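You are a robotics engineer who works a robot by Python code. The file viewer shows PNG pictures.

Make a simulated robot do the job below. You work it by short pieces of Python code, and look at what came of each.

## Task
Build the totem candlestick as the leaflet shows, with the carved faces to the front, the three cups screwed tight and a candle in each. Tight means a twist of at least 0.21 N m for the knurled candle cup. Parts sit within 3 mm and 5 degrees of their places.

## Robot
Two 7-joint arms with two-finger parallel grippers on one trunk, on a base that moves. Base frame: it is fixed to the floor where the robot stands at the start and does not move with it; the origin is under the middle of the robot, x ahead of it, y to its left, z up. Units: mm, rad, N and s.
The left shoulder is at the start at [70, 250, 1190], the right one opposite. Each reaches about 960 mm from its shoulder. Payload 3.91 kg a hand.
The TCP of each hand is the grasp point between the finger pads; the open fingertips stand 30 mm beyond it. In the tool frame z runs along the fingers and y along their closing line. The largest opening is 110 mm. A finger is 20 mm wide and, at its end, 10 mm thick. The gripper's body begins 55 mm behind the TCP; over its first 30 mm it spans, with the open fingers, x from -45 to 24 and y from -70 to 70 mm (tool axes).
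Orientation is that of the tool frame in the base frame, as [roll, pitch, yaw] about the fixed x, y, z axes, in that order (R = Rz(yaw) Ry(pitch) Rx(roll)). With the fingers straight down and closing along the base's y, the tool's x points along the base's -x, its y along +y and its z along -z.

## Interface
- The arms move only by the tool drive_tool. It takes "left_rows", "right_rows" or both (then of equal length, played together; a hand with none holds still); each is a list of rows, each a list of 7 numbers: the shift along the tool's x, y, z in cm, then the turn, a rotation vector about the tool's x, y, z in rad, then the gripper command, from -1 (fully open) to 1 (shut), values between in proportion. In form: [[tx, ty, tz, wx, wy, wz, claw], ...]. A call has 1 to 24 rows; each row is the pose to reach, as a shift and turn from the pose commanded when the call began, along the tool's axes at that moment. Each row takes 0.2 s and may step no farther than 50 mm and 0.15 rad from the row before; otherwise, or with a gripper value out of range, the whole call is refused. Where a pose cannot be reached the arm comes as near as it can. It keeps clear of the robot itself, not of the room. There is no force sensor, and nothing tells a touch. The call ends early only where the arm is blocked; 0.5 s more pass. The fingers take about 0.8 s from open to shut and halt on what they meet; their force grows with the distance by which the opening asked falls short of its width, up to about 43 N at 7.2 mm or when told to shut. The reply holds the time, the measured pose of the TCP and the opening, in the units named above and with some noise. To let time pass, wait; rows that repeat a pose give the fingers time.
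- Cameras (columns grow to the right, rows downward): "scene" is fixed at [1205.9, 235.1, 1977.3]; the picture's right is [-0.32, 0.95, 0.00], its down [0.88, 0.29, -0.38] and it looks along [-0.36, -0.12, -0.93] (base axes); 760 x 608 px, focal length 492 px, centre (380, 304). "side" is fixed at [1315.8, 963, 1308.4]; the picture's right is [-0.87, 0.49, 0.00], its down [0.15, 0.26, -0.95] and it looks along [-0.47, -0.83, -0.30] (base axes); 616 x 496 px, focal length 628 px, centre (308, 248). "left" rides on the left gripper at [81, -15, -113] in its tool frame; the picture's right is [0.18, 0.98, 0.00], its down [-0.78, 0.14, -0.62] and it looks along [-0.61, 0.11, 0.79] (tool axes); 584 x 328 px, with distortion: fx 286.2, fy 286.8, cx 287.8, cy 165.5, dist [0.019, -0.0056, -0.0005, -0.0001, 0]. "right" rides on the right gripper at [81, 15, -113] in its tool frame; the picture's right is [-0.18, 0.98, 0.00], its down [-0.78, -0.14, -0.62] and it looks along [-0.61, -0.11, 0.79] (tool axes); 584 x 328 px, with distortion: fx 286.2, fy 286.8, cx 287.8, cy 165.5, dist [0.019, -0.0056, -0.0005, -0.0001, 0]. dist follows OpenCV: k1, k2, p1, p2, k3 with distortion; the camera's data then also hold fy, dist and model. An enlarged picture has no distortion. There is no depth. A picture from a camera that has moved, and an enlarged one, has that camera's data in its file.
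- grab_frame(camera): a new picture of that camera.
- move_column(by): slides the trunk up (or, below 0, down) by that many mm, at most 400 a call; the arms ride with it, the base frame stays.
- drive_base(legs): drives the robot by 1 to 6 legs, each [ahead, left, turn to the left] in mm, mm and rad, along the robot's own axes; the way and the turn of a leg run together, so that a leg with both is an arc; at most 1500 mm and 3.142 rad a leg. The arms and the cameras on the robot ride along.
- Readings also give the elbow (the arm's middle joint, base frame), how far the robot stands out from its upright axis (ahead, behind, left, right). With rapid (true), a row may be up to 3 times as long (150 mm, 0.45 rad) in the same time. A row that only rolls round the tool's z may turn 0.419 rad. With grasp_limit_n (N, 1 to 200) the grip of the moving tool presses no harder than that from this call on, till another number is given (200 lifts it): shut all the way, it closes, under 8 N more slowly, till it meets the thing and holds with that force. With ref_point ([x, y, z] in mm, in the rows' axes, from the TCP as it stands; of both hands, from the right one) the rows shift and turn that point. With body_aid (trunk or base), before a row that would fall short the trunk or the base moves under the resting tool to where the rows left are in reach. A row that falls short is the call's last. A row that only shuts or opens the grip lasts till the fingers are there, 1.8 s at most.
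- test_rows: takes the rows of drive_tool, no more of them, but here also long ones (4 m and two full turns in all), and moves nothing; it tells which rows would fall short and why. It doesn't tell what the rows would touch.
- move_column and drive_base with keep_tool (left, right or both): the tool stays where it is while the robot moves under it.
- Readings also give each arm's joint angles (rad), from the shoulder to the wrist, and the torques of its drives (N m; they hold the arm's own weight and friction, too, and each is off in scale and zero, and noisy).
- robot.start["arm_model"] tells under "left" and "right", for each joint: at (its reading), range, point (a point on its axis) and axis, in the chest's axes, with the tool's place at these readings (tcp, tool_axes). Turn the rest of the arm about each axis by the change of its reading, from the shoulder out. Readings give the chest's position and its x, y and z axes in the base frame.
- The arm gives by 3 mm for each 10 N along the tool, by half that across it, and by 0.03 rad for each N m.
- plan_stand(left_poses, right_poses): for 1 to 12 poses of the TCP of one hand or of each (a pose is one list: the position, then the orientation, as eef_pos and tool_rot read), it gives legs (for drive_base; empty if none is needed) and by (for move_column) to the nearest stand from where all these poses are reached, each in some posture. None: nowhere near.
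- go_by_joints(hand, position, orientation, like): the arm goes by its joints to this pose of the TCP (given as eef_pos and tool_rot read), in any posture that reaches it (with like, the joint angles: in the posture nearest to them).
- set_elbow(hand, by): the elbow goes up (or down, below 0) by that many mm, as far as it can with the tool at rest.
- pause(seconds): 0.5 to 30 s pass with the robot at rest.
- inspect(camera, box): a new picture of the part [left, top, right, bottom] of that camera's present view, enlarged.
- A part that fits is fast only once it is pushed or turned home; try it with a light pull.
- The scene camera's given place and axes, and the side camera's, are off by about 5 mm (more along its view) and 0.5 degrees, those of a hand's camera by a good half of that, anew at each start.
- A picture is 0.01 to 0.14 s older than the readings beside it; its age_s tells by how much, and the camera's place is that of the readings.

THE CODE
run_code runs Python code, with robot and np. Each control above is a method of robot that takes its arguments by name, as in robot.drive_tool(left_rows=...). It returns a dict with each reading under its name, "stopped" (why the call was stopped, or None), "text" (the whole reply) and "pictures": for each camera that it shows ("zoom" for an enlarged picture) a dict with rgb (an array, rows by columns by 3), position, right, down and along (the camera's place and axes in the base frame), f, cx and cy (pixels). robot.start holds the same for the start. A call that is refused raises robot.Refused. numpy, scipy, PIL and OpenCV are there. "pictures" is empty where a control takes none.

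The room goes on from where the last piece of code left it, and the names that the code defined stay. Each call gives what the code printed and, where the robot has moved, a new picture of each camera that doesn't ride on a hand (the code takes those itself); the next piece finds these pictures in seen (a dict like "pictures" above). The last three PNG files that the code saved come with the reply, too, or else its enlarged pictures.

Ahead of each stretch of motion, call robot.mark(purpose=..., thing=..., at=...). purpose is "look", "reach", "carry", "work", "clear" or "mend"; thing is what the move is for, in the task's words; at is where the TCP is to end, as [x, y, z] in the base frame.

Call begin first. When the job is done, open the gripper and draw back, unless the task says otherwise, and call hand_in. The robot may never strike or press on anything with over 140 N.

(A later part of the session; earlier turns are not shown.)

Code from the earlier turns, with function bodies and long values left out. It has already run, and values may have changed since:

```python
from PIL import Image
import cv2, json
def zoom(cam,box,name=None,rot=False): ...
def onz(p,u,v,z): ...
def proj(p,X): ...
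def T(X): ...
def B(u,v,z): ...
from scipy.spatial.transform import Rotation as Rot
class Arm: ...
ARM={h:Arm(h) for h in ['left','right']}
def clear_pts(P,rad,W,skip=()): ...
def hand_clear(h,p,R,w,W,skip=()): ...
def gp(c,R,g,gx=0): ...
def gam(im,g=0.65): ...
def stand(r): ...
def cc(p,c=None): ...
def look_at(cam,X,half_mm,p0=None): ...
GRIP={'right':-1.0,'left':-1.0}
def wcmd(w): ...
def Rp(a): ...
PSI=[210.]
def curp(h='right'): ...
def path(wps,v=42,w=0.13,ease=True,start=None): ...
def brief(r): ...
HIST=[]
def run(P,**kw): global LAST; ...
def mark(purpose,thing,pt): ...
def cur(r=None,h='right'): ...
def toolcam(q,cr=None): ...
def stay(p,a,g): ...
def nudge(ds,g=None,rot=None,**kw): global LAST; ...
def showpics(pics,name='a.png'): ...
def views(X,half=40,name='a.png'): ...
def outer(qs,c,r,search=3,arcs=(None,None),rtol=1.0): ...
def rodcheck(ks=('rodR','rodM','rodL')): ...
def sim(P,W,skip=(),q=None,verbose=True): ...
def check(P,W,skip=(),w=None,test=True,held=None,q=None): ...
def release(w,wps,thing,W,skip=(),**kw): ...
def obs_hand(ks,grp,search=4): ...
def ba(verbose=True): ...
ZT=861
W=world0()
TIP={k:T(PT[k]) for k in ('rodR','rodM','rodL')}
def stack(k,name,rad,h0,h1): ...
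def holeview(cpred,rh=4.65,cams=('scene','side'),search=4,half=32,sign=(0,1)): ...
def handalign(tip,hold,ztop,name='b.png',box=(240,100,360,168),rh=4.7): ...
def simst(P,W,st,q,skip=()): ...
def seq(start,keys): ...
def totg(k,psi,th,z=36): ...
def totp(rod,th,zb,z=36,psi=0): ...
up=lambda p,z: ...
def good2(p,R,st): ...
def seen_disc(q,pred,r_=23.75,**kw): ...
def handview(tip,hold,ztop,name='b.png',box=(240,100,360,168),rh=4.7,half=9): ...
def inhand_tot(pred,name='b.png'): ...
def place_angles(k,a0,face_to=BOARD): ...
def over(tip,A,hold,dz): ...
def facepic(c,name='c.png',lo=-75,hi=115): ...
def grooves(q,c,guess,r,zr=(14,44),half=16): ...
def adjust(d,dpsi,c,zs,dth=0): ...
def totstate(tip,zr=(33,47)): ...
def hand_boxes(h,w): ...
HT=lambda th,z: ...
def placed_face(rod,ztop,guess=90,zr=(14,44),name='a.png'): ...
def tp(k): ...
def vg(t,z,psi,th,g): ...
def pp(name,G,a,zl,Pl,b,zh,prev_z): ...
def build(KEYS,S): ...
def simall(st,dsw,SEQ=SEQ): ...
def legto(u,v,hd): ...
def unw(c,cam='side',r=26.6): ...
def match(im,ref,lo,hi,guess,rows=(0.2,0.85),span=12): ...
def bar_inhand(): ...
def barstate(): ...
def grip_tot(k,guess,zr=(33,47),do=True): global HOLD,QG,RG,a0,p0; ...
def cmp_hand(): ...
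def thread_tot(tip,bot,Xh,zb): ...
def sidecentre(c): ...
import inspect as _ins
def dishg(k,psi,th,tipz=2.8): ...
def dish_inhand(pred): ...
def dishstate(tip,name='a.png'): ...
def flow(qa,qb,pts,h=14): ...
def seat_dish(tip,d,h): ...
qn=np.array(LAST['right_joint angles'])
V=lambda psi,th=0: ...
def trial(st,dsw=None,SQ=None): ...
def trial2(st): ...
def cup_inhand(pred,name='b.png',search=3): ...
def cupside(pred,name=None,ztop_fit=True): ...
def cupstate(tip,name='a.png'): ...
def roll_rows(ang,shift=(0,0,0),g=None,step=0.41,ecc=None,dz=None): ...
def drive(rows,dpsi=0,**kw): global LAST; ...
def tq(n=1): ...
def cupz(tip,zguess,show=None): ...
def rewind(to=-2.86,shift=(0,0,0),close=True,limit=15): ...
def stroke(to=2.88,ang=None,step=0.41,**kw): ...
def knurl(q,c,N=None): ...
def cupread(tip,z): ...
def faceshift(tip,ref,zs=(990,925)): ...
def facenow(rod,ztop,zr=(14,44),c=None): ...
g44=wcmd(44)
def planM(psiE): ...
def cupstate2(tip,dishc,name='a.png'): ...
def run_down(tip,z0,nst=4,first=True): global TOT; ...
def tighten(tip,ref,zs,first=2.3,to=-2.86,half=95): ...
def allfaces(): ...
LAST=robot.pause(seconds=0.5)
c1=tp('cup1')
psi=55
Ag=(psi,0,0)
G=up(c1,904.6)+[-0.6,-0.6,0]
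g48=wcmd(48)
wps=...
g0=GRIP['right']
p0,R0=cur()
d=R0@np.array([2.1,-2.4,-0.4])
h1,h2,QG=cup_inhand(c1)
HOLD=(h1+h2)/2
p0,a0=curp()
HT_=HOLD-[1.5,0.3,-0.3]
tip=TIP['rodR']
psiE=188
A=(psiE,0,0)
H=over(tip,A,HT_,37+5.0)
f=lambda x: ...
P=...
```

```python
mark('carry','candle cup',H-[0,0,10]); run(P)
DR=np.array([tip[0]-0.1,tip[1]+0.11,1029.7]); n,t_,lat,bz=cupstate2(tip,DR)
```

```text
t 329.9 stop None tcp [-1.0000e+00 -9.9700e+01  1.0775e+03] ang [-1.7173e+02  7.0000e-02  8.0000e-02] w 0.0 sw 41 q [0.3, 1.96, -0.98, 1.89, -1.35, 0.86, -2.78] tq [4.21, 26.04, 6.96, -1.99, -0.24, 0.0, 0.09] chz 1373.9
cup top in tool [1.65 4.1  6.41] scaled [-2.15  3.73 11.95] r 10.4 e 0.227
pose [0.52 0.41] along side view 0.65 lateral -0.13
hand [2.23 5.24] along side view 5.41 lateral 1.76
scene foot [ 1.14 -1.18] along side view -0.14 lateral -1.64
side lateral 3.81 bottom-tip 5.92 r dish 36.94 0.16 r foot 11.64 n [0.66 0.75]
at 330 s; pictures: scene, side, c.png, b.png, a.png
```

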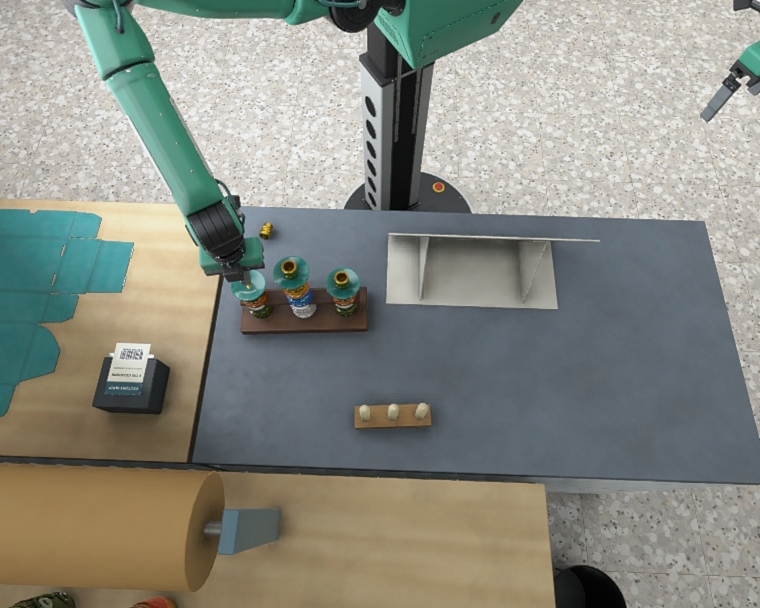

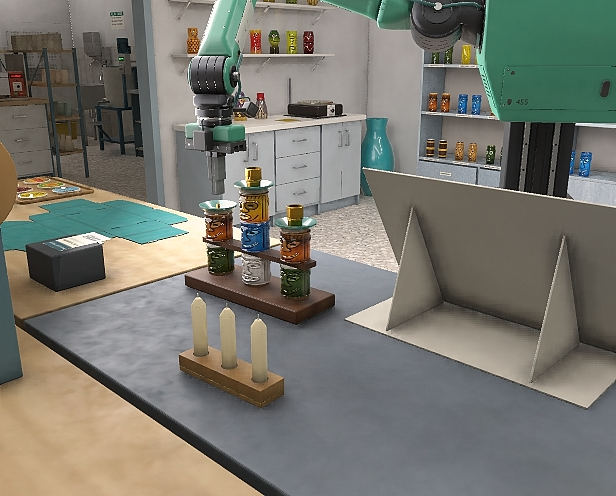

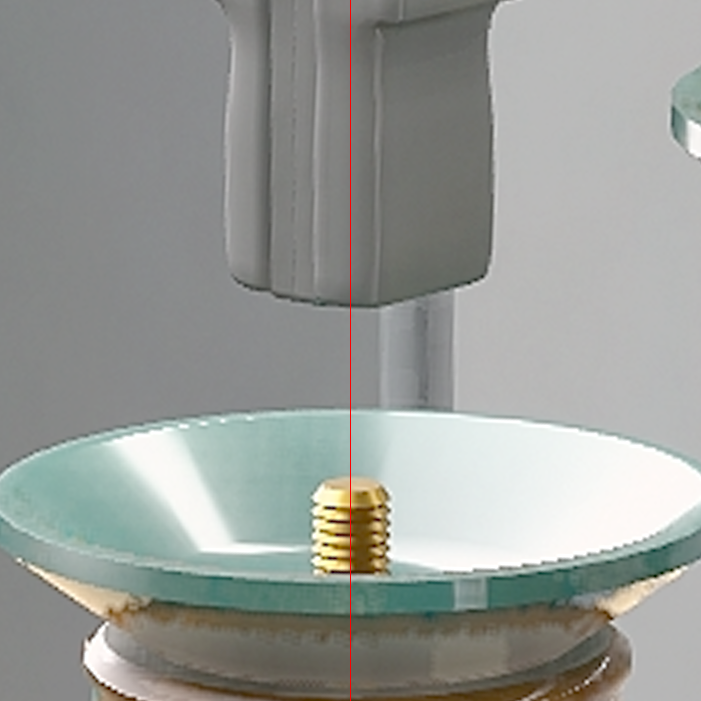

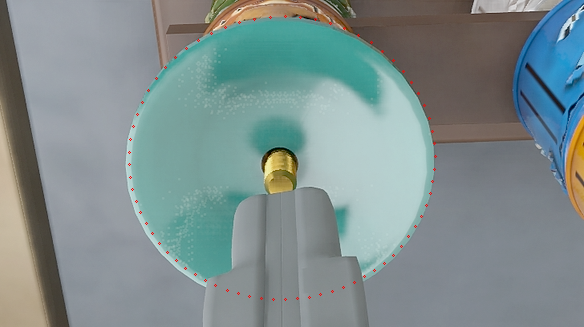

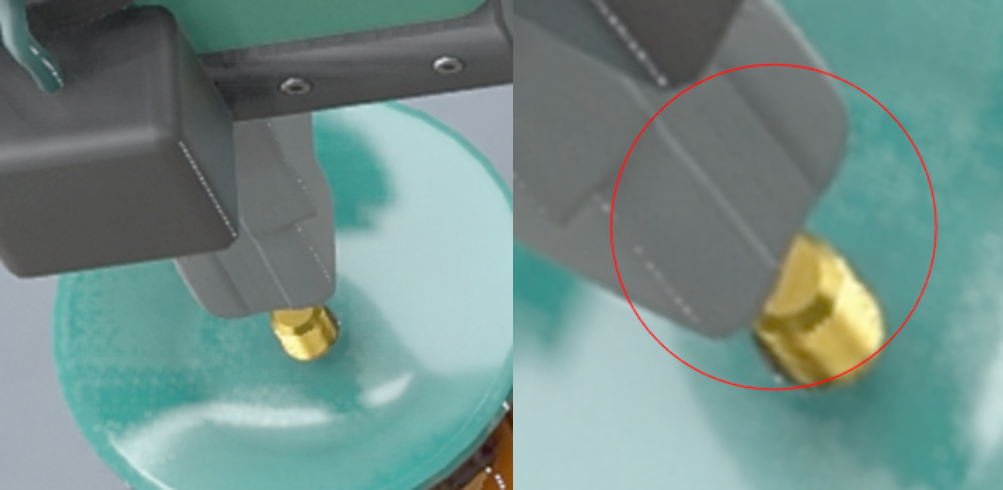

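```python
S=robot.grab_frame(camera='scene')['pictures']['scene']; g=T(onz(cc(S),266,231,875)); print(g)
qs=look_at('scene',B(*g),20); qd=look_at('side',B(*g),30)
Image.fromarray(cv2.resize(gam(qs['rgb'][204:404,280:480]),(800,800),interpolation=cv2.INTER_CUBIC)).save('a.png'); Image.fromarray(gam(qd['rgb'])).save('c.png')
q=robot.grab_frame(camera='right')['pictures']['right']; Image.fromarray(gam(q['rgb'])).save('b.png')
print([ (p.round(0).tolist()) for p,R,g_,_ in HIST[-1][1]])
```

```text
[-225.52064531 -110.33463135  875.        ]
[[-271.0, -108.0, 926.0], [-264.0, -108.0, 958.0], [-253.0, -108.0, 979.0], [-240.0, -108.0, 996.0], [-225.0, -108.0, 1010.0], [-211.0, -108.0, 1024.0], [-194.0, -108.0, 1038.0], [-177.0, -107.0, 1052.0], [-157.0, -106.0, 1066.0], [-138.0, -105.0, 1077.0], [-118.0, -104.0, 1086.0], [-98.0, -104.0, 1091.0], [-79.0, -103.0, 1092.0], [-60.0, -102.0, 1091.0], [-42.0, -101.0, 1089.0], [-24.0, -100.0, 1086.0], [-7.0, -100.0, 1081.0], [-1.0, -100.0, 1078.0]]
at 330 s; pictures: a.png, c.png, b.png
```

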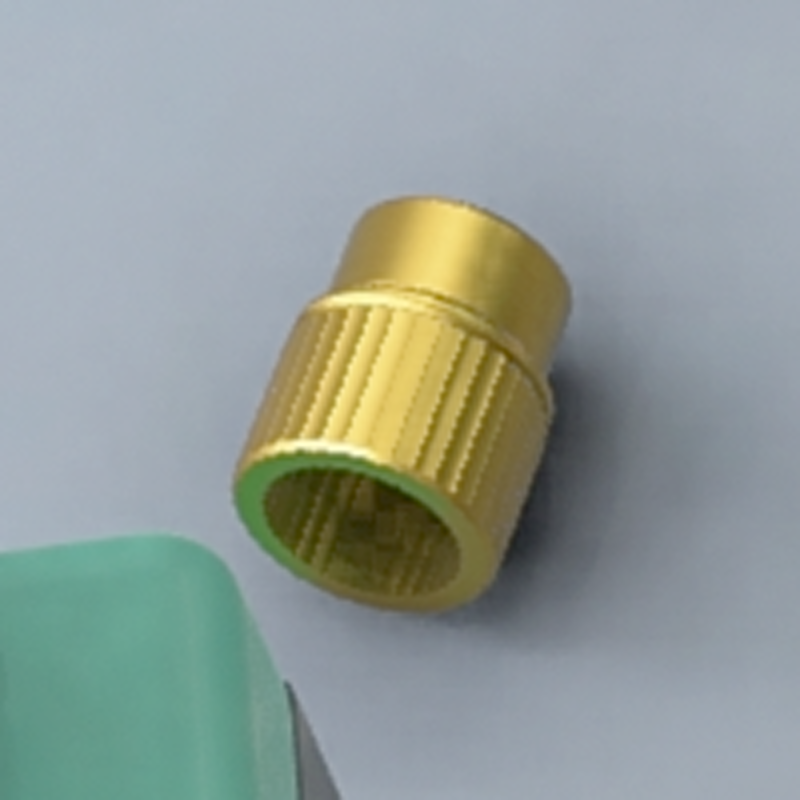

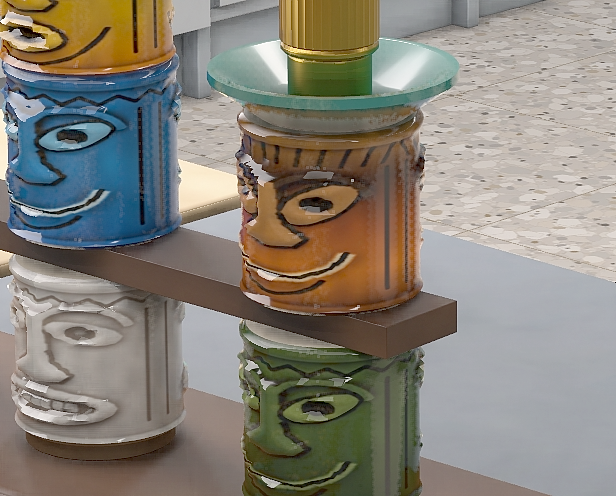

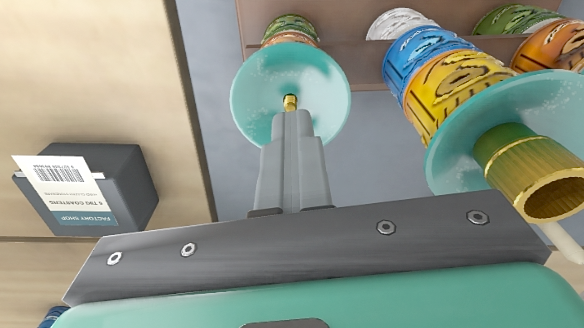

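```python
qs=look_at('scene',B(*g),20); qc=cc(qs); im=cv2.GaussianBlur(np.sqrt(qs['rgb'].astype(np.float32)+8),(0,0),0.8)
def cupmodel(v):
    u,vv,hd,el=v; a=np.array([np.cos(hd)*np.cos(el),np.sin(hd)*np.cos(el),np.sin(el)]); e1=np.array([-np.sin(hd),np.cos(hd),0]); e2=np.cross(a,e1)
    c=np.array([u,vv,ZT+14.5*np.cos(el)+0.0]); return c,a,e1,e2     # c: on the axis, 16 mm from the foot
def circ(v,s,r,an):
    c,a,e1,e2=cupmodel(v); P_=c+(s-16)*a+r*(np.cos(an)[:,None]*e1+np.sin(an)[:,None]*e2); return np.array([proj(qc,B(*p)) for p in P_])
def px(x,y): return np.array([280+(x+0.5)/4-0.5,204+(y+0.5)/4-0.5])
bore=[px(*p) for p in ((263,497),(285,467),(325,460),(380,474),(430,507),(459,555),(445,588),(400,598),(340,585),(285,545))]
foot=[px(*p) for p in ((365,210),(400,197),(440,198),(490,210),(535,238),(562,270),(571,300))]
an=np.linspace(0,2*np.pi,720)
def res(v):
    A_=circ(v,37,10.9,an); F_=circ(v,0,12.2,an)
    return [np.linalg.norm(A_-p,axis=1).min() for p in bore]+[np.linalg.norm(F_-p,axis=1).min() for p in foot]
from scipy.optimize import minimize
for el in (0,np.radians(8.2)):
    s=minimize(lambda w:np.sum(np.square(res([w[0],w[1],w[2]/30,el]))),[-227,-110,-0.2*30],method='Nelder-Mead',options=dict(xatol=0.02,fatol=0.01,initial_simplex=[[-227,-110,-6],[-224,-110,-6],[-227,-107,-6],[-227,-110,-2]])); v=[s.x[0],s.x[1],s.x[2]/30,el]; print(np.round(s.x[:2],2),np.degrees(v[2]),np.degrees(el),np.sqrt(s.fun/17))
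    vis=cv2.resize(gam(qs['rgb'][234:374,310:450]),(560,560),interpolation=cv2.INTER_CUBIC)
    for s_,r_ in ((37,10.9),(36,14.5),(16,14.5),(0,12.2)):
        for p in circ(v,s_,r_,an[::12]): cv2.circle(vis,(int((p[0]-310+0.5)*4),int((p[1]-234+0.5)*4)),1,(255,0,0))
    if el==0: V0,vis0=v,vis
    else: V1=v
Image.fromarray(np.hstack([vis0,vis])).save('a.png')
```

```text
[-228.9  -108.26] -14.136333419187617 0.0 2.7813411423375545
[-227.82 -108.54] -11.664534621824057 8.2 0.5678306265669816
at 330 s; pictures: a.png
```

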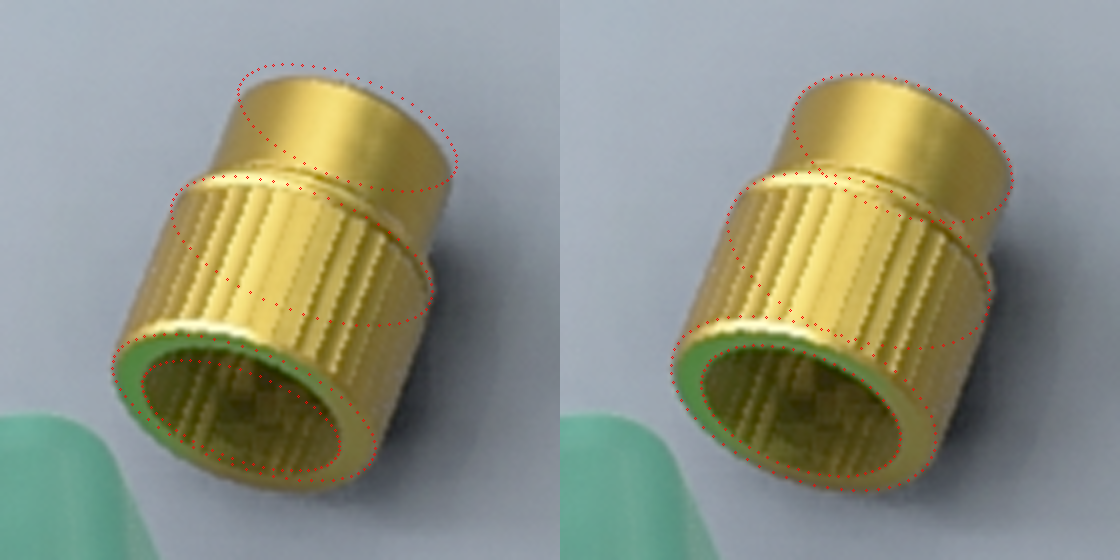

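```python
cL,aL,e1L,e2L=cupmodel(V1); hdL=np.degrees(V1[2]); W['cuplie']=('b',cL+2.5*aL,np.stack([aL,e1L,e2L],1),np.array([18.5,14.5,14.5]))
p0,a0=curp(); print(a0,PSI)
def lieplan(th0,psiP,s0=27,show=True):
    psi=hdL+180; Ag=(psi,th0,0); Rg=Rp(Ag); cg=cL+(s0-16)*aL
    g_=30-(cg[2]-(ZT+1.2)-10*np.sin(np.radians(th0)))/np.cos(np.radians(th0)); G=gp(cg,Rg,g_)
    g50=wcmd(50); g0=GRIP['right']; GRIP['right']=wcmd(20)
    P1=path([(p0+[-30,0,6],(a0[0]-2,2,0),wcmd(35)),(np.array([-135,-106,1040]),((a0[0]+psi)/2,th0*0.5,0),g50),(G+[6,-1,75],Ag,g50),(G+[0,0,22],Ag,g50),(G,Ag,g50)]); GRIP['right']=1.0
    bot=Rg.T@(cL-16*aL-G); ax=Rg.T@aL
    thP=th0-(90-np.degrees(V1[3])); AP=(psiP,thP,0); H=up(tip,tip[2]+5)-Rp(AP)@bot; f=lambda x:(psi+x*(psiP-psi),th0+x*(thP-th0),0)
    P2=path([(G+[0,0,30],f(0.03),None),(np.array([-200,-108,1000]),f(0.35),None),(H+[-80,0,22],f(0.8),None),(H+[-16,0,7],f(0.98),None),(H,AP,None)],start=(G,np.array(Ag)),w=0.14); GRIP['right']=g0
    print('th0',th0,'g',round(g_,1),'thP',round(thP,1),'up',(Rp(AP)@ax).round(3),G.round(1),H.round(1))
    q=check(P1,W,skip=('cuplie',),test=show); q=check(P2,W,skip=('cuplie',),w=28,q=q)
    Hs=H-[0,0,11]; P3=[(Hs,Rp(AP),1.0,psiP)]; q=check(P3,W,skip=('cuplie','rodR'),w=46,q=q)
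    return P1,P2,G,Ag,bot,ax,q
for th0,psiP in ((25,180),(35,180),(25,195)):
    o=lieplan(th0,psiP)
```

```text
[1.88272413e+02 7.17314471e-02 7.56514773e-02] [np.float64(188.0)]
th0 25 g 18.4 thP -56.8 up [0. 0. 1.] [-209.5 -112.3  893.6] [ -16.6 -100.1 1071.8]
9 rows; hand clearance 22.9 dishR at row 0; [22, 25, 52, 67, 72, 80, 74, 51, 45]
arm clearance (np.float64(55.9), 'dishR', 8) joint margin (np.float64(0.26), 7, 0) max step 0.10 err 0.0000 min q6 0.69 end q [0.14, 1.71, -1.35, 1.87, -1.29, 0.69, -2.56] elbow [-224. -228. 1410.]
every row is in reach
13 rows; hand clearance 16.3 dishR at row 12; [59, 98, 108, 115, 123, 130, 108, 85, 67, 53, 32, 21, 16]
arm clearance (np.float64(69.8), 'dishR', 0) joint margin (np.float64(0.0), 5, 8) max step 0.38 err 0.0001 min q6 0.36 end q [1.96, 2.39, -2.31, 2.21, -2.86, 0.6, -2.17] elbow [-503. -255. 1255.]
1 rows; hand clearance 5.3 dishR at row 0; [5]
arm clearance (np.float64(135.6), 'dishM', 0) joint margin (np.float64(0.0), 5, 0) max step 0.05 err 0.0001 min q6 0.59 end q [2.0, 2.42, -2.35, 2.19, -2.86, 0.59, -2.22] elbow [-507. -249. 1240.]
th0 35 g 19.0 thP -46.8 up [0. 0. 1.] [-206.5 -112.9  892.5] [ -15.  -100.1 1074.7]
10 rows; hand clearance 13.5 dishR at row 9; [22, 23, 48, 62, 60, 64, 67, 40, 18, 13]
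arm clearance (np.float64(23.5), 'dishR', 9) joint margin (np.float64(0.26), 7, 0) max step 0.09 err 0.0000 min q6 0.84 end q [0.14, 1.65, -1.29, 1.75, -1.14, 0.91, -2.69] elbow [-219. -227. 1387.]
every row is in reach
13 rows; hand clearance 16.4 dishR at row 12; [26, 66, 91, 103, 112, 119, 113, 88, 68, 54, 34, 21, 16]
arm clearance (np.float64(36.3), 'dishR', 0) joint margin (np.float64(0.0), 5, 11) max step 0.39 err 0.0001 min q6 0.35 end q [1.41, 2.12, -2.03, 2.2, -2.86, 0.58, -1.75] elbow [-414. -281. 1396.]
1 rows; hand clearance 5.4 dishR at row 0; [5]
arm clearance (np.float64(134.8), 'dishM', 0) joint margin (np.float64(0.0), 5, 0) max step 0.09 err 0.0001 min q6 0.58 end q [1.5, 2.13, -2.11, 2.19, -2.86, 0.58, -1.79] elbow [-418. -282. 1378.]
th0 25 g 18.4 thP -56.8 up [-0.  0.  1.] [-209.5 -112.3  893.6] [ -16.  -104.1 1071.8]
9 rows; hand clearance 22.9 dishR at row 0; [22, 25, 52, 67, 72, 80, 74, 51, 45]
arm clearance (np.float64(55.9), 'dishR', 8) joint margin (np.float64(0.26), 7, 0) max step 0.10 err 0.0000 min q6 0.69 end q [0.14, 1.71, -1.35, 1.87, -1.29, 0.69, -2.56] elbow [-224. -228. 1410.]
every row is in reach
13 rows; hand clearance 16.3 dishR at row 12; [60, 98, 108, 116, 124, 131, 110, 85, 67, 52, 32, 21, 16]
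arm clearance (np.float64(70.2), 'dishR', 0) joint margin (np.float64(0.0), 5, 8) max step 0.35 err 0.0001 min q6 0.22 end q [1.64, 2.26, -2.2, 2.11, -2.86, 0.22, -2.11] elbow [-471. -278. 1346.]
1 rows; hand clearance 5.3 dishR at row 0; [5]
arm clearance (np.float64(146.3), 'dishR', 0) joint margin (np.float64(0.0), 5, 0) max step 0.05 err 0.0001 min q6 0.22 end q [1.68, 2.26, -2.24, 2.09, -2.86, 0.22, -2.14] elbow [-472. -277. 1334.]
at 330 s; pictures: scene, side
```

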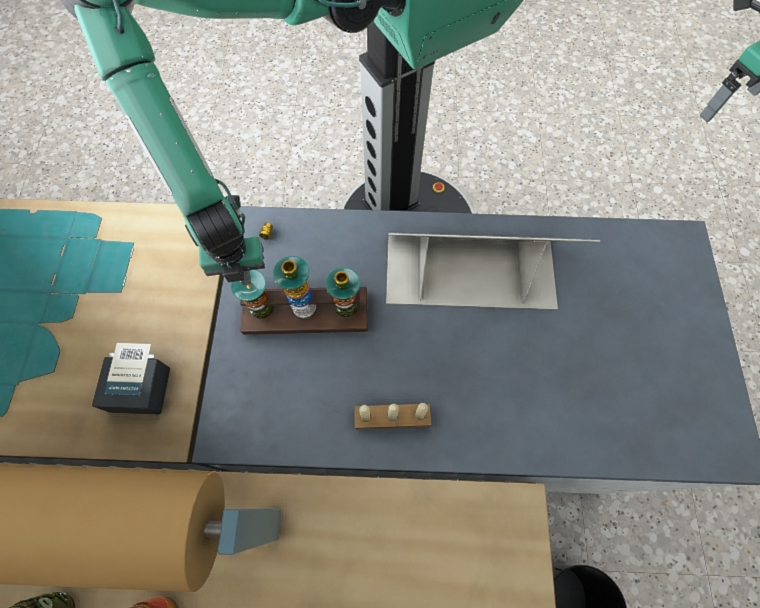

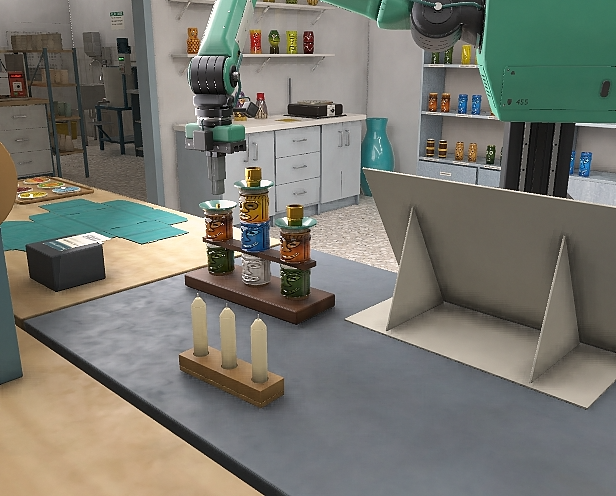

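```python
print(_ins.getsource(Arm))
def elbow_by(q,dz):
    A_=ARM['right']; q=np.array(q,float); p,R,pts=A_.fk(q)[:3]; z0=pts[3][2]
    for it in range(400):
        J=np.zeros((6,7)); ez=np.zeros(7); f0=A_.fk(q)
        for j in range(7):
            d=np.zeros(7); d[j]=1e-5; f1=A_.fk(q+d); J[:3,j]=(f1[0]-f0[0])/1e-5/300; J[3:,j]=Rot.from_matrix(f1[1]@f0[1].T).as_rotvec()/1e-5; ez[j]=(f1[2][3][2]-f0[2][3][2])/1e-5
        nv=np.linalg.svd(J)[2][-1]; e=z0+dz-f0[2][3][2]
        if abs(e)<1: break
        q=q+nv*np.clip(e/(ez@nv),-0.04,0.04); q,_=A_.ik(p,R,q)
    return q
qn=np.array(LAST['right_joint angles'])
def lieplan(th0,psiP,q0=None,s0=27.5,verbose=True):
    psi=hdL+180; Ag=(psi,th0,0); Rg=Rp(Ag); cg=cL+(s0-16)*aL
    g_=30-(cg[2]-(ZT+1.2)-10*np.sin(np.radians(th0)))/np.cos(np.radians(th0)); G=gp(cg,Rg,g_)
    g50=wcmd(50); g0=GRIP['right']; GRIP['right']=wcmd(20)
    P1=path([(p0+[-30,0,6],(a0[0]-2,2,0),wcmd(35)),(np.array([-135,-106,1040]),((a0[0]+psi)/2,th0*0.5,0),g50),(G+[6,-1,75],Ag,g50),(G+[0,0,22],Ag,g50),(G,Ag,g50)]); GRIP['right']=1.0
    bot=Rg.T@(cL-16*aL-G); ax=Rg.T@aL
    thP=th0-(90-np.degrees(V1[3])); AP=(psiP,thP,0); H=up(tip,tip[2]+5)-Rp(AP)@bot; f=lambda x:(psi+x*(psiP-psi),th0+x*(thP-th0),0)
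    P2=path([(G+[0,0,30],f(0.0),None),(np.array([-190,-108,1010]),f(0.22),None),(H+[-75,-5,24],f(0.7),None),(H+[-16,0,8],f(0.97),None),(H,AP,None)],start=(G,np.array(Ag)),w=0.14); GRIP['right']=g0
    st=stand(LAST); q,s1=simst(P1,W,st,q0,('cuplie',)); q1=q; q,s2=simst(P2,W,st,q,('cuplie',))
    print(th0,psiP,'|',s1,q1.round(2).tolist(),'|',s2,q.round(2).tolist())
    return P1,P2,G,Ag,bot,ax,q
for dz in (-60,-100,-130):
    q0=elbow_by(qn,dz); print(dz,q0.round(2))
    for th0,psiP in ((25,185),(25,200),(30,200)): o=lieplan(th0,psiP,q0)
```

```text
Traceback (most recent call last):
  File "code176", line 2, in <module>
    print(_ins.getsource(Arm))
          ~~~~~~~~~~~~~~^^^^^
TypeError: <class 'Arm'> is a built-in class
at 330 s; pictures: none, as the robot has not moved
```

```python
def elbow_by(q,dz):
    A_=ARM['right']; q=np.array(q,float); p,R,pts=A_.fk(q)[:3]; z0=pts[3][2]
    for it in range(400):
        J=np.zeros((6,7)); ez=np.zeros(7); f0=A_.fk(q)
        for j in range(7):
            d=np.zeros(7); d[j]=1e-5; f1=A_.fk(q+d); J[:3,j]=(f1[0]-f0[0])/1e-5/300; J[3:,j]=Rot.from_matrix(f1[1]@f0[1].T).as_rotvec()/1e-5; ez[j]=(f1[2][3][2]-f0[2][3][2])/1e-5
        nv=np.linalg.svd(J)[2][-1]; e=z0+dz-f0[2][3][2]
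        if abs(e)<1: break
        q=q+nv*np.clip(e/(ez@nv),-0.04,0.04); q,_=A_.ik(p,R,q)
    return q
qn=np.array(LAST['right_joint angles'])
def lieplan(th0,psiP,q0=None,s0=27.5,verbose=True):
    psi=hdL+180; Ag=(psi,th0,0); Rg=Rp(Ag); cg=cL+(s0-16)*aL
    g_=30-(cg[2]-(ZT+1.2)-10*np.sin(np.radians(th0)))/np.cos(np.radians(th0)); G=gp(cg,Rg,g_)
    g50=wcmd(50); g0=GRIP['right']; GRIP['right']=wcmd(20)
    P1=path([(p0+[-30,0,6],(a0[0]-2,2,0),wcmd(35)),(np.array([-135,-106,1040]),((a0[0]+psi)/2,th0*0.5,0),g50),(G+[6,-1,75],Ag,g50),(G+[0,0,22],Ag,g50),(G,Ag,g50)]); GRIP['right']=1.0
    bot=Rg.T@(cL-16*aL-G); ax=Rg.T@aL
    thP=th0-(90-np.degrees(V1[3])); AP=(psiP,thP,0); H=up(tip,tip[2]+5)-Rp(AP)@bot; f=lambda x:(psi+x*(psiP-psi),th0+x*(thP-th0),0)
    P2=path([(G+[0,0,30],f(0.0),None),(np.array([-190,-108,1010]),f(0.22),None),(H+[-75,-5,24],f(0.7),None),(H+[-16,0,8],f(0.97),None),(H,AP,None)],start=(G,np.array(Ag)),w=0.14); GRIP['right']=g0
    st=stand(LAST); q,s1=simst(P1,W,st,q0,('cuplie',)); q1=q; q,s2=simst(P2,W,st,q,('cuplie',))
    print(th0,psiP,'|',s1,q1.round(2).tolist(),'|',s2,q.round(2).tolist())
    return P1,P2,G,Ag,bot,ax,q
for dz in (-60,-100,-130):
    q0=elbow_by(qn,dz); print(dz,q0.round(2))
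    for th0,psiP in ((25,185),(25,200),(30,200)): o=lieplan(th0,psiP,q0)
```

```text
-60 [ 0.82  1.88 -1.31  1.89 -1.51  1.06 -2.74]
25 185 | c55dishR m0.30/j7 dq0.09 q6 0.76 [0.64, 1.71, -1.79, 1.87, -1.36, 0.76, -2.53] | c65dishR m0.00/j5 dq0.35 q6 0.47 ERR [1.83, 2.34, -2.27, 2.18, -2.86, 0.47, -2.13]
25 200 | c55dishR m0.30/j7 dq0.09 q6 0.76 [0.64, 1.71, -1.79, 1.87, -1.36, 0.76, -2.53] | c65dishR m0.16/j5 dq0.18 q6 0.11 [1.57, 2.24, -2.17, 2.07, -2.71, 0.11, -2.27]
30 200 | c38dishR m0.30/j7 dq0.08 q6 0.85 [0.63, 1.68, -1.76, 1.81, -1.26, 0.85, -2.61] | c48dishR m0.22/j4 dq0.17 q6 0.15 [1.44, 2.18, -2.07, 2.08, -2.56, 0.15, -2.33]
-100 [ 1.19  1.87 -1.58  1.89 -1.59  1.19 -2.74]
25 185 | c55dishR m0.31/j7 dq0.11 q6 0.83 [1.04, 1.73, -2.13, 1.87, -1.42, 0.83, -2.51] | c65dishR m0.00/j5 dq0.19 q6 0.47 [1.83, 2.34, -2.27, 2.18, -2.86, 0.47, -2.13]
25 200 | c55dishR m0.31/j7 dq0.11 q6 0.83 [1.04, 1.73, -2.13, 1.87, -1.42, 0.83, -2.51] | c65dishR m0.20/j4 dq0.12 q6 0.13 [1.63, 2.26, -2.18, 2.07, -2.42, 0.13, -2.58]
30 200 | c38dishR m0.30/j7 dq0.10 q6 0.90 [1.02, 1.7, -2.11, 1.81, -1.31, 0.9, -2.59] | c48dishR m0.22/j4 dq0.13 q6 0.19 [1.54, 2.22, -2.11, 2.08, -2.29, 0.19, -2.64]
-130 [ 1.48  1.88 -1.79  1.89 -1.65  1.28 -2.74]
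25 185 | c55dishR m0.16/j3 dq0.14 q6 0.92 [1.39, 1.79, -2.4, 1.87, -1.49, 0.92, -2.5] | c65dishR m0.12/j5 dq0.16 q6 0.50 [1.92, 2.39, -2.29, 2.18, -2.74, 0.5, -2.31]
25 200 | c55dishR m0.16/j3 dq0.14 q6 0.92 [1.39, 1.79, -2.4, 1.87, -1.49, 0.92, -2.5] | c65dishR m0.12/j7 dq0.17 q6 0.19 [1.71, 2.3, -2.2, 2.07, -2.16, 0.19, -2.89]
30 200 | c38dishR m0.17/j3 dq0.13 q6 0.97 [1.36, 1.74, -2.39, 1.81, -1.37, 0.97, -2.57] | c48dishR m0.06/j7 dq0.16 q6 0.30 [1.69, 2.28, -2.15, 2.08, -2.07, 0.3, -2.94]
at 330 s; pictures: none, as the robot has not moved
```

```python
for dz in (-120,-135):
    q0=elbow_by(qn,dz); print(dz,q0.round(2))
    for th0,psiP in ((28,187),(28,191),(31,187),(31,191)): o=lieplan(th0,psiP,q0)
P1,P2,G,Ag,bot,ax,q=lieplan(28,189,elbow_by(qn,-125))
q=check(P1,W,skip=('cuplie',),q=elbow_by(qn,-125)); q=check(P2,W,skip=('cuplie',),w=28,q=q)
pH,RH=P2[-1][:2]; print(hand_clear('right',pH-[0,0,11.3],RH,44,W,('cuplie','rodR')), hand_clear('right',G,Rp(Ag),50,W,()))
```

```text
-120 [ 1.39  1.87 -1.72  1.89 -1.63  1.25 -2.74]
28 187 | c45dishR m0.26/j3 dq0.13 q6 0.92 [1.26, 1.74, -2.31, 1.83, -1.39, 0.92, -2.55] | c55dishR m0.19/j4 dq0.17 q6 0.47 [1.82, 2.33, -2.24, 2.17, -2.67, 0.47, -2.3]
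28 191 | c45dishR m0.26/j3 dq0.13 q6 0.92 [1.26, 1.74, -2.31, 1.83, -1.39, 0.92, -2.55] | c55dishR m0.20/j4 dq0.14 q6 0.40 [1.79, 2.32, -2.22, 2.14, -2.55, 0.4, -2.45]
31 187 | c35dishR m0.27/j3 dq0.12 q6 0.95 [1.24, 1.71, -2.3, 1.8, -1.32, 0.95, -2.59] | c45dishR m0.21/j4 dq0.17 q6 0.50 [1.77, 2.29, -2.2, 2.17, -2.6, 0.5, -2.31]
31 191 | c35dishR m0.27/j3 dq0.12 q6 0.95 [1.24, 1.71, -2.3, 1.8, -1.32, 0.95, -2.59] | c45dishR m0.22/j4 dq0.14 q6 0.44 [1.74, 2.29, -2.18, 2.15, -2.48, 0.44, -2.46]
-135 [ 1.53  1.88 -1.82  1.89 -1.66  1.29 -2.74]
28 187 | c45dishR m0.13/j3 dq0.14 q6 0.97 [1.43, 1.77, -2.44, 1.83, -1.43, 0.97, -2.54] | c55dishR m0.19/j2 dq0.14 q6 0.51 [1.89, 2.36, -2.25, 2.17, -2.6, 0.51, -2.42]
28 191 | c45dishR m0.13/j3 dq0.14 q6 0.97 [1.43, 1.77, -2.44, 1.83, -1.43, 0.97, -2.54] | c55dishR m0.20/j2 dq0.14 q6 0.44 [1.86, 2.36, -2.23, 2.14, -2.47, 0.44, -2.57]
31 187 | c35dishR m0.13/j3 dq0.13 q6 0.99 [1.41, 1.74, -2.44, 1.8, -1.36, 0.99, -2.58] | c45dishR m0.20/j3 dq0.14 q6 0.54 [1.85, 2.33, -2.22, 2.17, -2.53, 0.54, -2.43]
31 191 | c35dishR m0.13/j3 dq0.13 q6 0.99 [1.41, 1.74, -2.44, 1.8, -1.36, 0.99, -2.58] | c45dishR m0.20/j3 dq0.14 q6 0.48 [1.82, 2.32, -2.2, 2.15, -2.41, 0.48, -2.58]
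28 189 | c45dishR m0.21/j3 dq0.14 q6 0.93 [1.31, 1.75, -2.35, 1.83, -1.4, 0.93, -2.54] | c55dishR m0.20/j4 dq0.15 q6 0.45 [1.83, 2.34, -2.23, 2.16, -2.58, 0.45, -2.42]
9 rows; hand clearance 22.9 dishR at row 0; [22, 26, 51, 65, 69, 75, 65, 41, 35]
arm clearance (np.float64(45.5), 'dishR', 8) joint margin (np.float64(0.21), 3, 8) max step 0.14 err 0.0001 min q6 0.93 end q [1.31, 1.75, -2.35, 1.83, -1.4, 0.93, -2.54] elbow [-275. -254. 1375.]
13 rows; hand clearance 16.8 dishR at row 12; [45, 80, 93, 100, 107, 102, 81, 65, 55, 44, 31, 22, 16]
arm clearance (np.float64(55.5), 'dishR', 0) joint margin (np.float64(0.2), 4, 6) max step 0.15 err 0.0001 min q6 0.45 end q [1.83, 2.34, -2.23, 2.16, -2.58, 0.45, -2.42] elbow [-493. -267. 1294.]
(np.float64(5.455266767265812), 'dishR') (np.float64(10.499999999999968), 'cuplie')
at 330 s; pictures: none, as the robot has not moved
```

```python
mark('mend','candle cup',G)
LAST=robot.set_elbow(hand='right',by=-125); brief(LAST); print(T(LAST['right_elbow']))
p0,a0=curp(); qn=np.array(LAST['right_joint angles'])
P1,P2,G,Ag,bot,ax,q=lieplan(28,189,qn); q=check(P1,W,skip=('cuplie',))
```

```text
t 332.4 stop None tcp [-1.000e+00 -9.940e+01  1.079e+03] ang [-1.7183e+02 -1.0000e-02  1.7000e-01] w 0.0 sw 15 q [1.31, 1.88, -1.64, 1.9, -1.6, 1.25, -2.74] tq [2.01, 7.36, 8.36, -0.41, -0.07, -0.16, 0.06] chz 1364.8
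[-315.13118953 -263.81520689 1390.9       ]
28 189 | c45dishR m0.30/j7 dq0.12 q6 0.92 [1.17, 1.75, -2.21, 1.85, -1.39, 0.92, -2.55] | c55dishR m0.19/j4 dq0.16 q6 0.43 [1.76, 2.32, -2.19, 2.17, -2.61, 0.43, -2.34]
9 rows; hand clearance 24.4 dishR at row 0; [24, 26, 52, 65, 69, 75, 65, 41, 35]
arm clearance (np.float64(45.5), 'dishR', 8) joint margin (np.float64(0.3), 7, 0) max step 0.12 err 0.0001 min q6 0.92 end q [1.17, 1.75, -2.21, 1.85, -1.39, 0.92, -2.55] elbow [-273. -252. 1376.]
every row is in reach
at 332 s; pictures: scene, side
```

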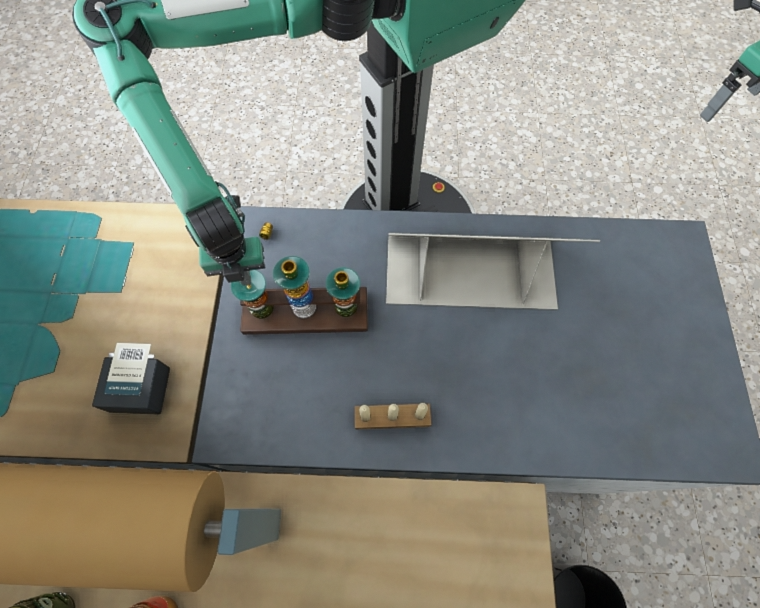

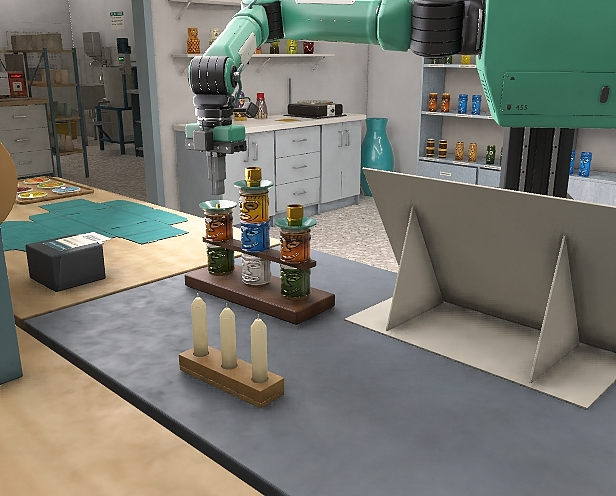

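```python
P1[-1]=(P1[-1][0]+[0,0,1.5],)+P1[-1][1:]
run(P1,grasp_limit_n=200)
def drawcup(q,botT,axT,name='b.png',sc=2):
    tc=toolcam(q); e1=np.cross(axT,[0,1.,0]); e1/=np.linalg.norm(e1); e2=np.cross(axT,e1)
    vis=cv2.resize(gam(q['rgb']),None,fx=sc,fy=sc,interpolation=cv2.INTER_CUBIC)
    for s_,r_ in ((37,10.9),(36,14.5),(16,14.5),(0,12.2)):
        for a in np.linspace(0,2*np.pi,60): cv2.circle(vis,tuple(np.round((proj(tc,botT+s_*axT+r_*(np.cos(a)*e1+np.sin(a)*e2))+0.5)*sc).astype(int)),1,(255,0,0))
    Image.fromarray(vis).save(name)
p1,R1=cur(); q=zoom('right',[200,75,400,187]); botT=R1.T@(cL-16*aL-p1); print(botT,bot); drawcup(q,botT+[1.5,0.3,-0.3],R1.T@aL)
qs2=look_at('scene',B(*cL),20); Image.fromarray(gam(qs2['rgb'])).save('a.png')
```

```text
t 334.8 stop None tcp [-208.1 -111.8  894.1] ang [1.6836e+02 2.7670e+01 6.0000e-02] w 49.9 sw 50 q [1.07, 1.77, -2.11, 1.87, -1.38, 0.92, -2.55] tq [1.18, 13.26, 4.53, 1.28, 0.06, 0.62, 0.1] chz 1359.8
[21.89801385 -0.7166303  35.263436  ] [ 2.21914086e+01 -1.06004780e-14  3.48057875e+01]
at 335 s; pictures: scene, side, b.png, a.png
```

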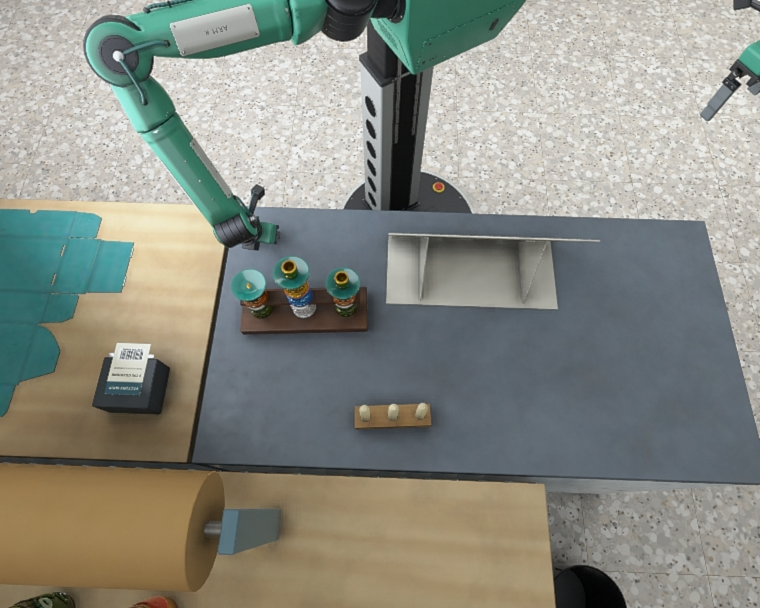

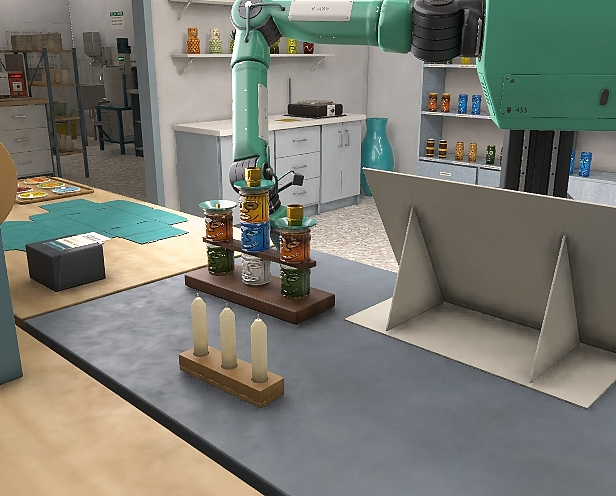

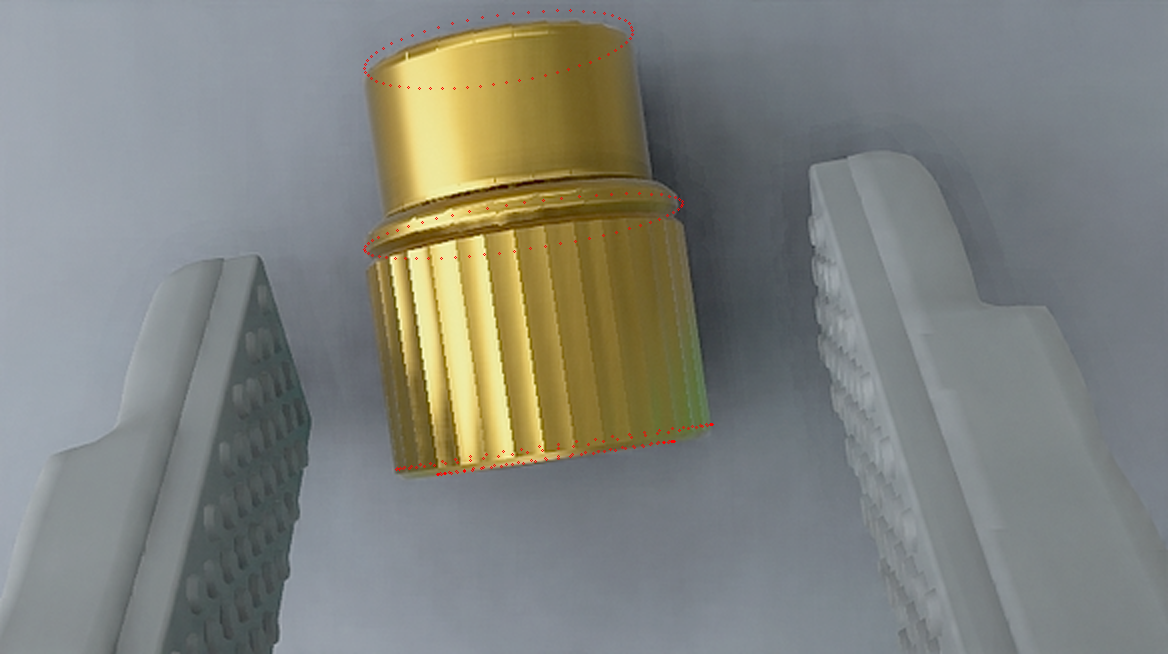

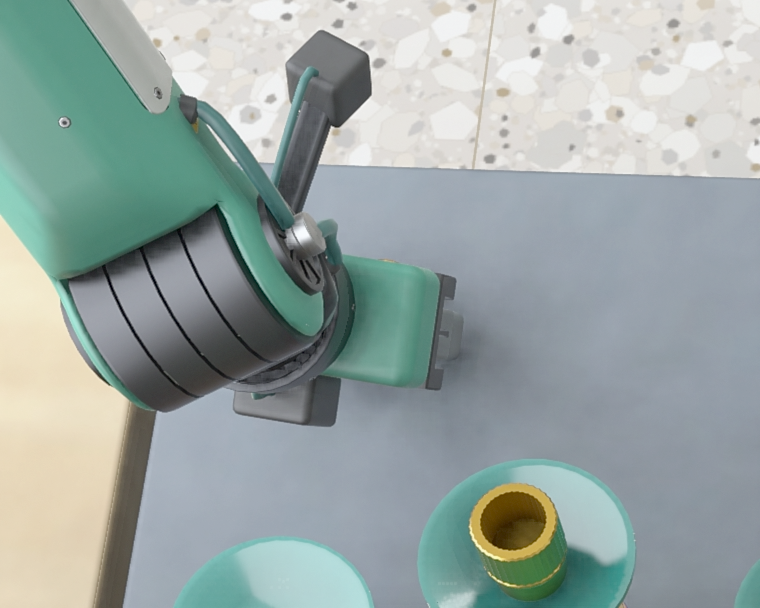

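```python
d=R1@np.array([0,-0.5,0])+[0,0,-0.6]
nudge([d,d],g=[wcmd(38),1.0],grasp_limit_n=40)
p0,a0=curp(); RG=Rp(a0); QG=zoom('right',[200,75,400,187]); botT=RG.T@(cL-16*aL-p0); botT[1]=0; axT=RG.T@aL; axT[1]=0; axT/=np.linalg.norm(axT); print(botT,axT)
drawcup(QG,botT+[1.0,0.3,-0.3],axT)
W.pop('cuplie',None)
psiP=189; thP=a0[1]-(90-np.degrees(V1[3])); AP=(psiP,thP,0); H=up(tip,tip[2]+6)-Rp(AP)@botT; f=lambda x:(a0[0]+x*(psiP-a0[0]),a0[1]+x*(thP-a0[1]),0)
P2=path([(p0+[2,0,30],f(0.0),None),(np.array([-185,-108,1010]),f(0.22),None),(H+[-75,-5,24],f(0.7),None),(H+[-16,0,8],f(0.97),None),(H,AP,None)],v=34,w=0.12)
q=check(P2,W,w=28); print(Rp(AP)@axT)
# the held cup's own clearance
cl=[]
for p,R,g_,_ in P2:
    pts_=np.array([p+R@(botT+s_*axT) for s_ in (0,10,20,30)]); cl.append(int(clear_pts(pts_,0,W)[0]))
print(cl)
```

```text
t 335.8 stop None tcp [-208.1 -112.7  894.5] ang [ 1.6832e+02  2.8050e+01 -1.0000e-02] w 27.8 sw 50 q [1.07, 1.77, -2.11, 1.87, -1.37, 0.92, -2.56] tq [0.8, 12.83, 3.84, 0.53, -0.01, 0.32, 0.05] chz 1359.9
[21.72173596  0.         35.81738411] [-0.80646862  0.         -0.59127689]
15 rows; hand clearance 18.0 dishR at row 14; [42, 65, 84, 92, 97, 105, 98, 81, 68, 60, 52, 40, 30, 23, 17]
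arm clearance (np.float64(52.9), 'dishR', 0) joint margin (np.float64(0.19), 4, 8) max step 0.15 err 0.0000 min q6 0.42 end q [1.71, 2.3, -2.16, 2.17, -2.63, 0.42, -2.29] elbow [-484. -273. 1313.]
every row is in reach
[3.56208246e-08 5.64178437e-09 1.00000000e+00]
[158, 158, 160, 156, 141, 125, 109, 95, 83, 69, 51, 34, 19, 10, 5]
at 336 s; pictures: scene, side, b.png
```

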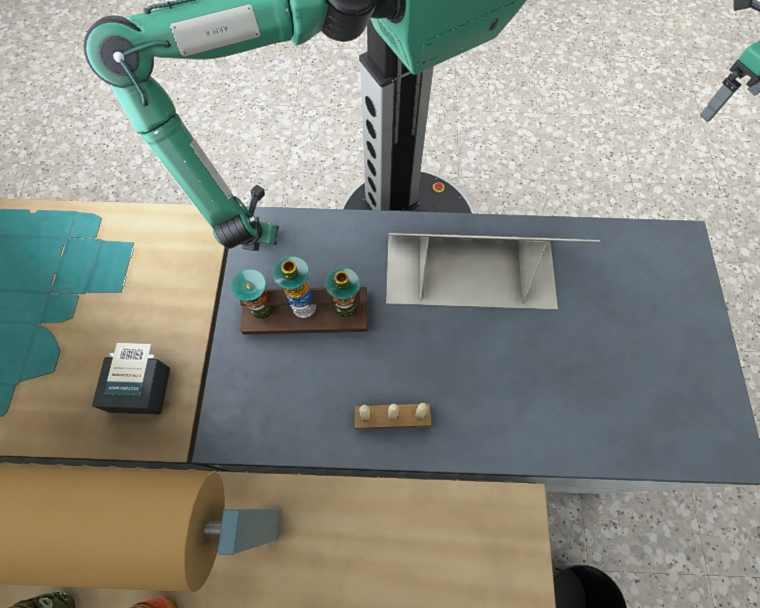

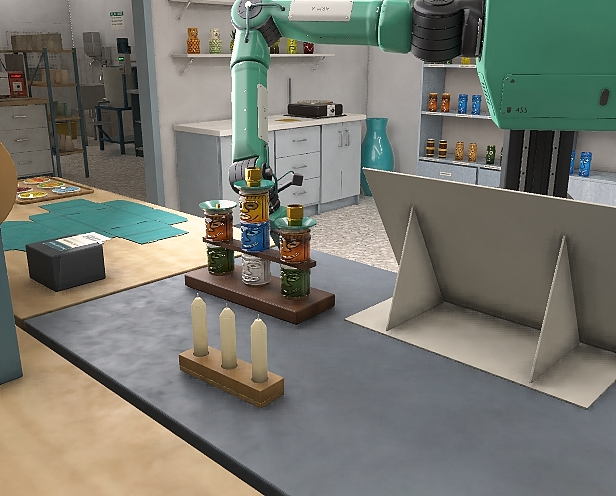

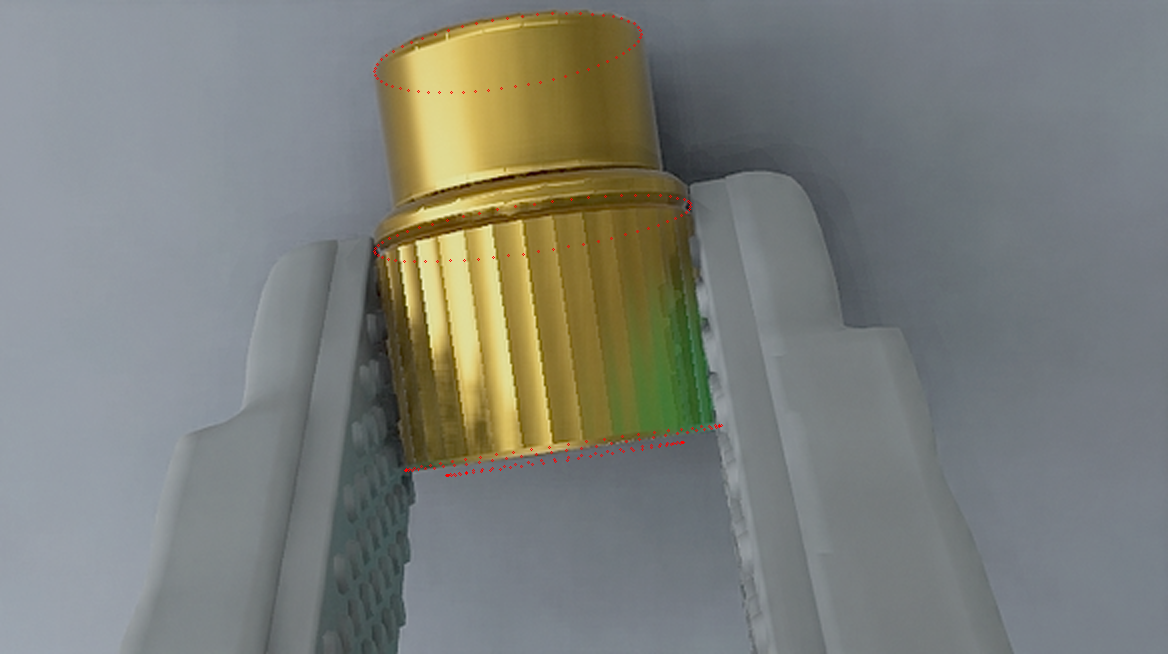

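```python
mark('mend','candle cup',H-[0,0,11]); run(P2); assert LAST['right_gripper_width']>26
p1,R1=cur(); pred=p1+R1@(botT+37*axT); print('pred top-tip',(pred-tip).round(2),'axis',(R1@axT).round(3))
X,e,pics=holeview(pred,rh=10.9,sign=(1,1),half=25,search=4); showpics(pics); print((X-tip).round(2),e,[round(f['r'],2) for q,f in pics])
print(cupz(tip,X[2],'c.png')); q=zoom('right',[200,55,400,167]); drawcup(q,botT+[1.3,0.3,-0.3],axT)
```

```text
t 339.3 stop None tcp [ -17.7 -101.3 1074.9] ang [-170.79  -53.99    0.25] w 27.8 sw 10 q [1.69, 2.31, -2.13, 2.19, -2.62, 0.42, -2.3] tq [-3.82, -0.98, 8.77, 3.27, -0.4, -0.87, 0.07] chz 1351.8
pred top-tip [-0.75  1.39 43.58] axis [-0.004  0.002  1.   ]
[ 2.06  2.02 42.86] [0.08 0.08] [np.float64(10.88), np.float64(10.89)]
(-0.17, 5.29)
at 339 s; pictures: scene, side, a.png, c.png, b.png
```

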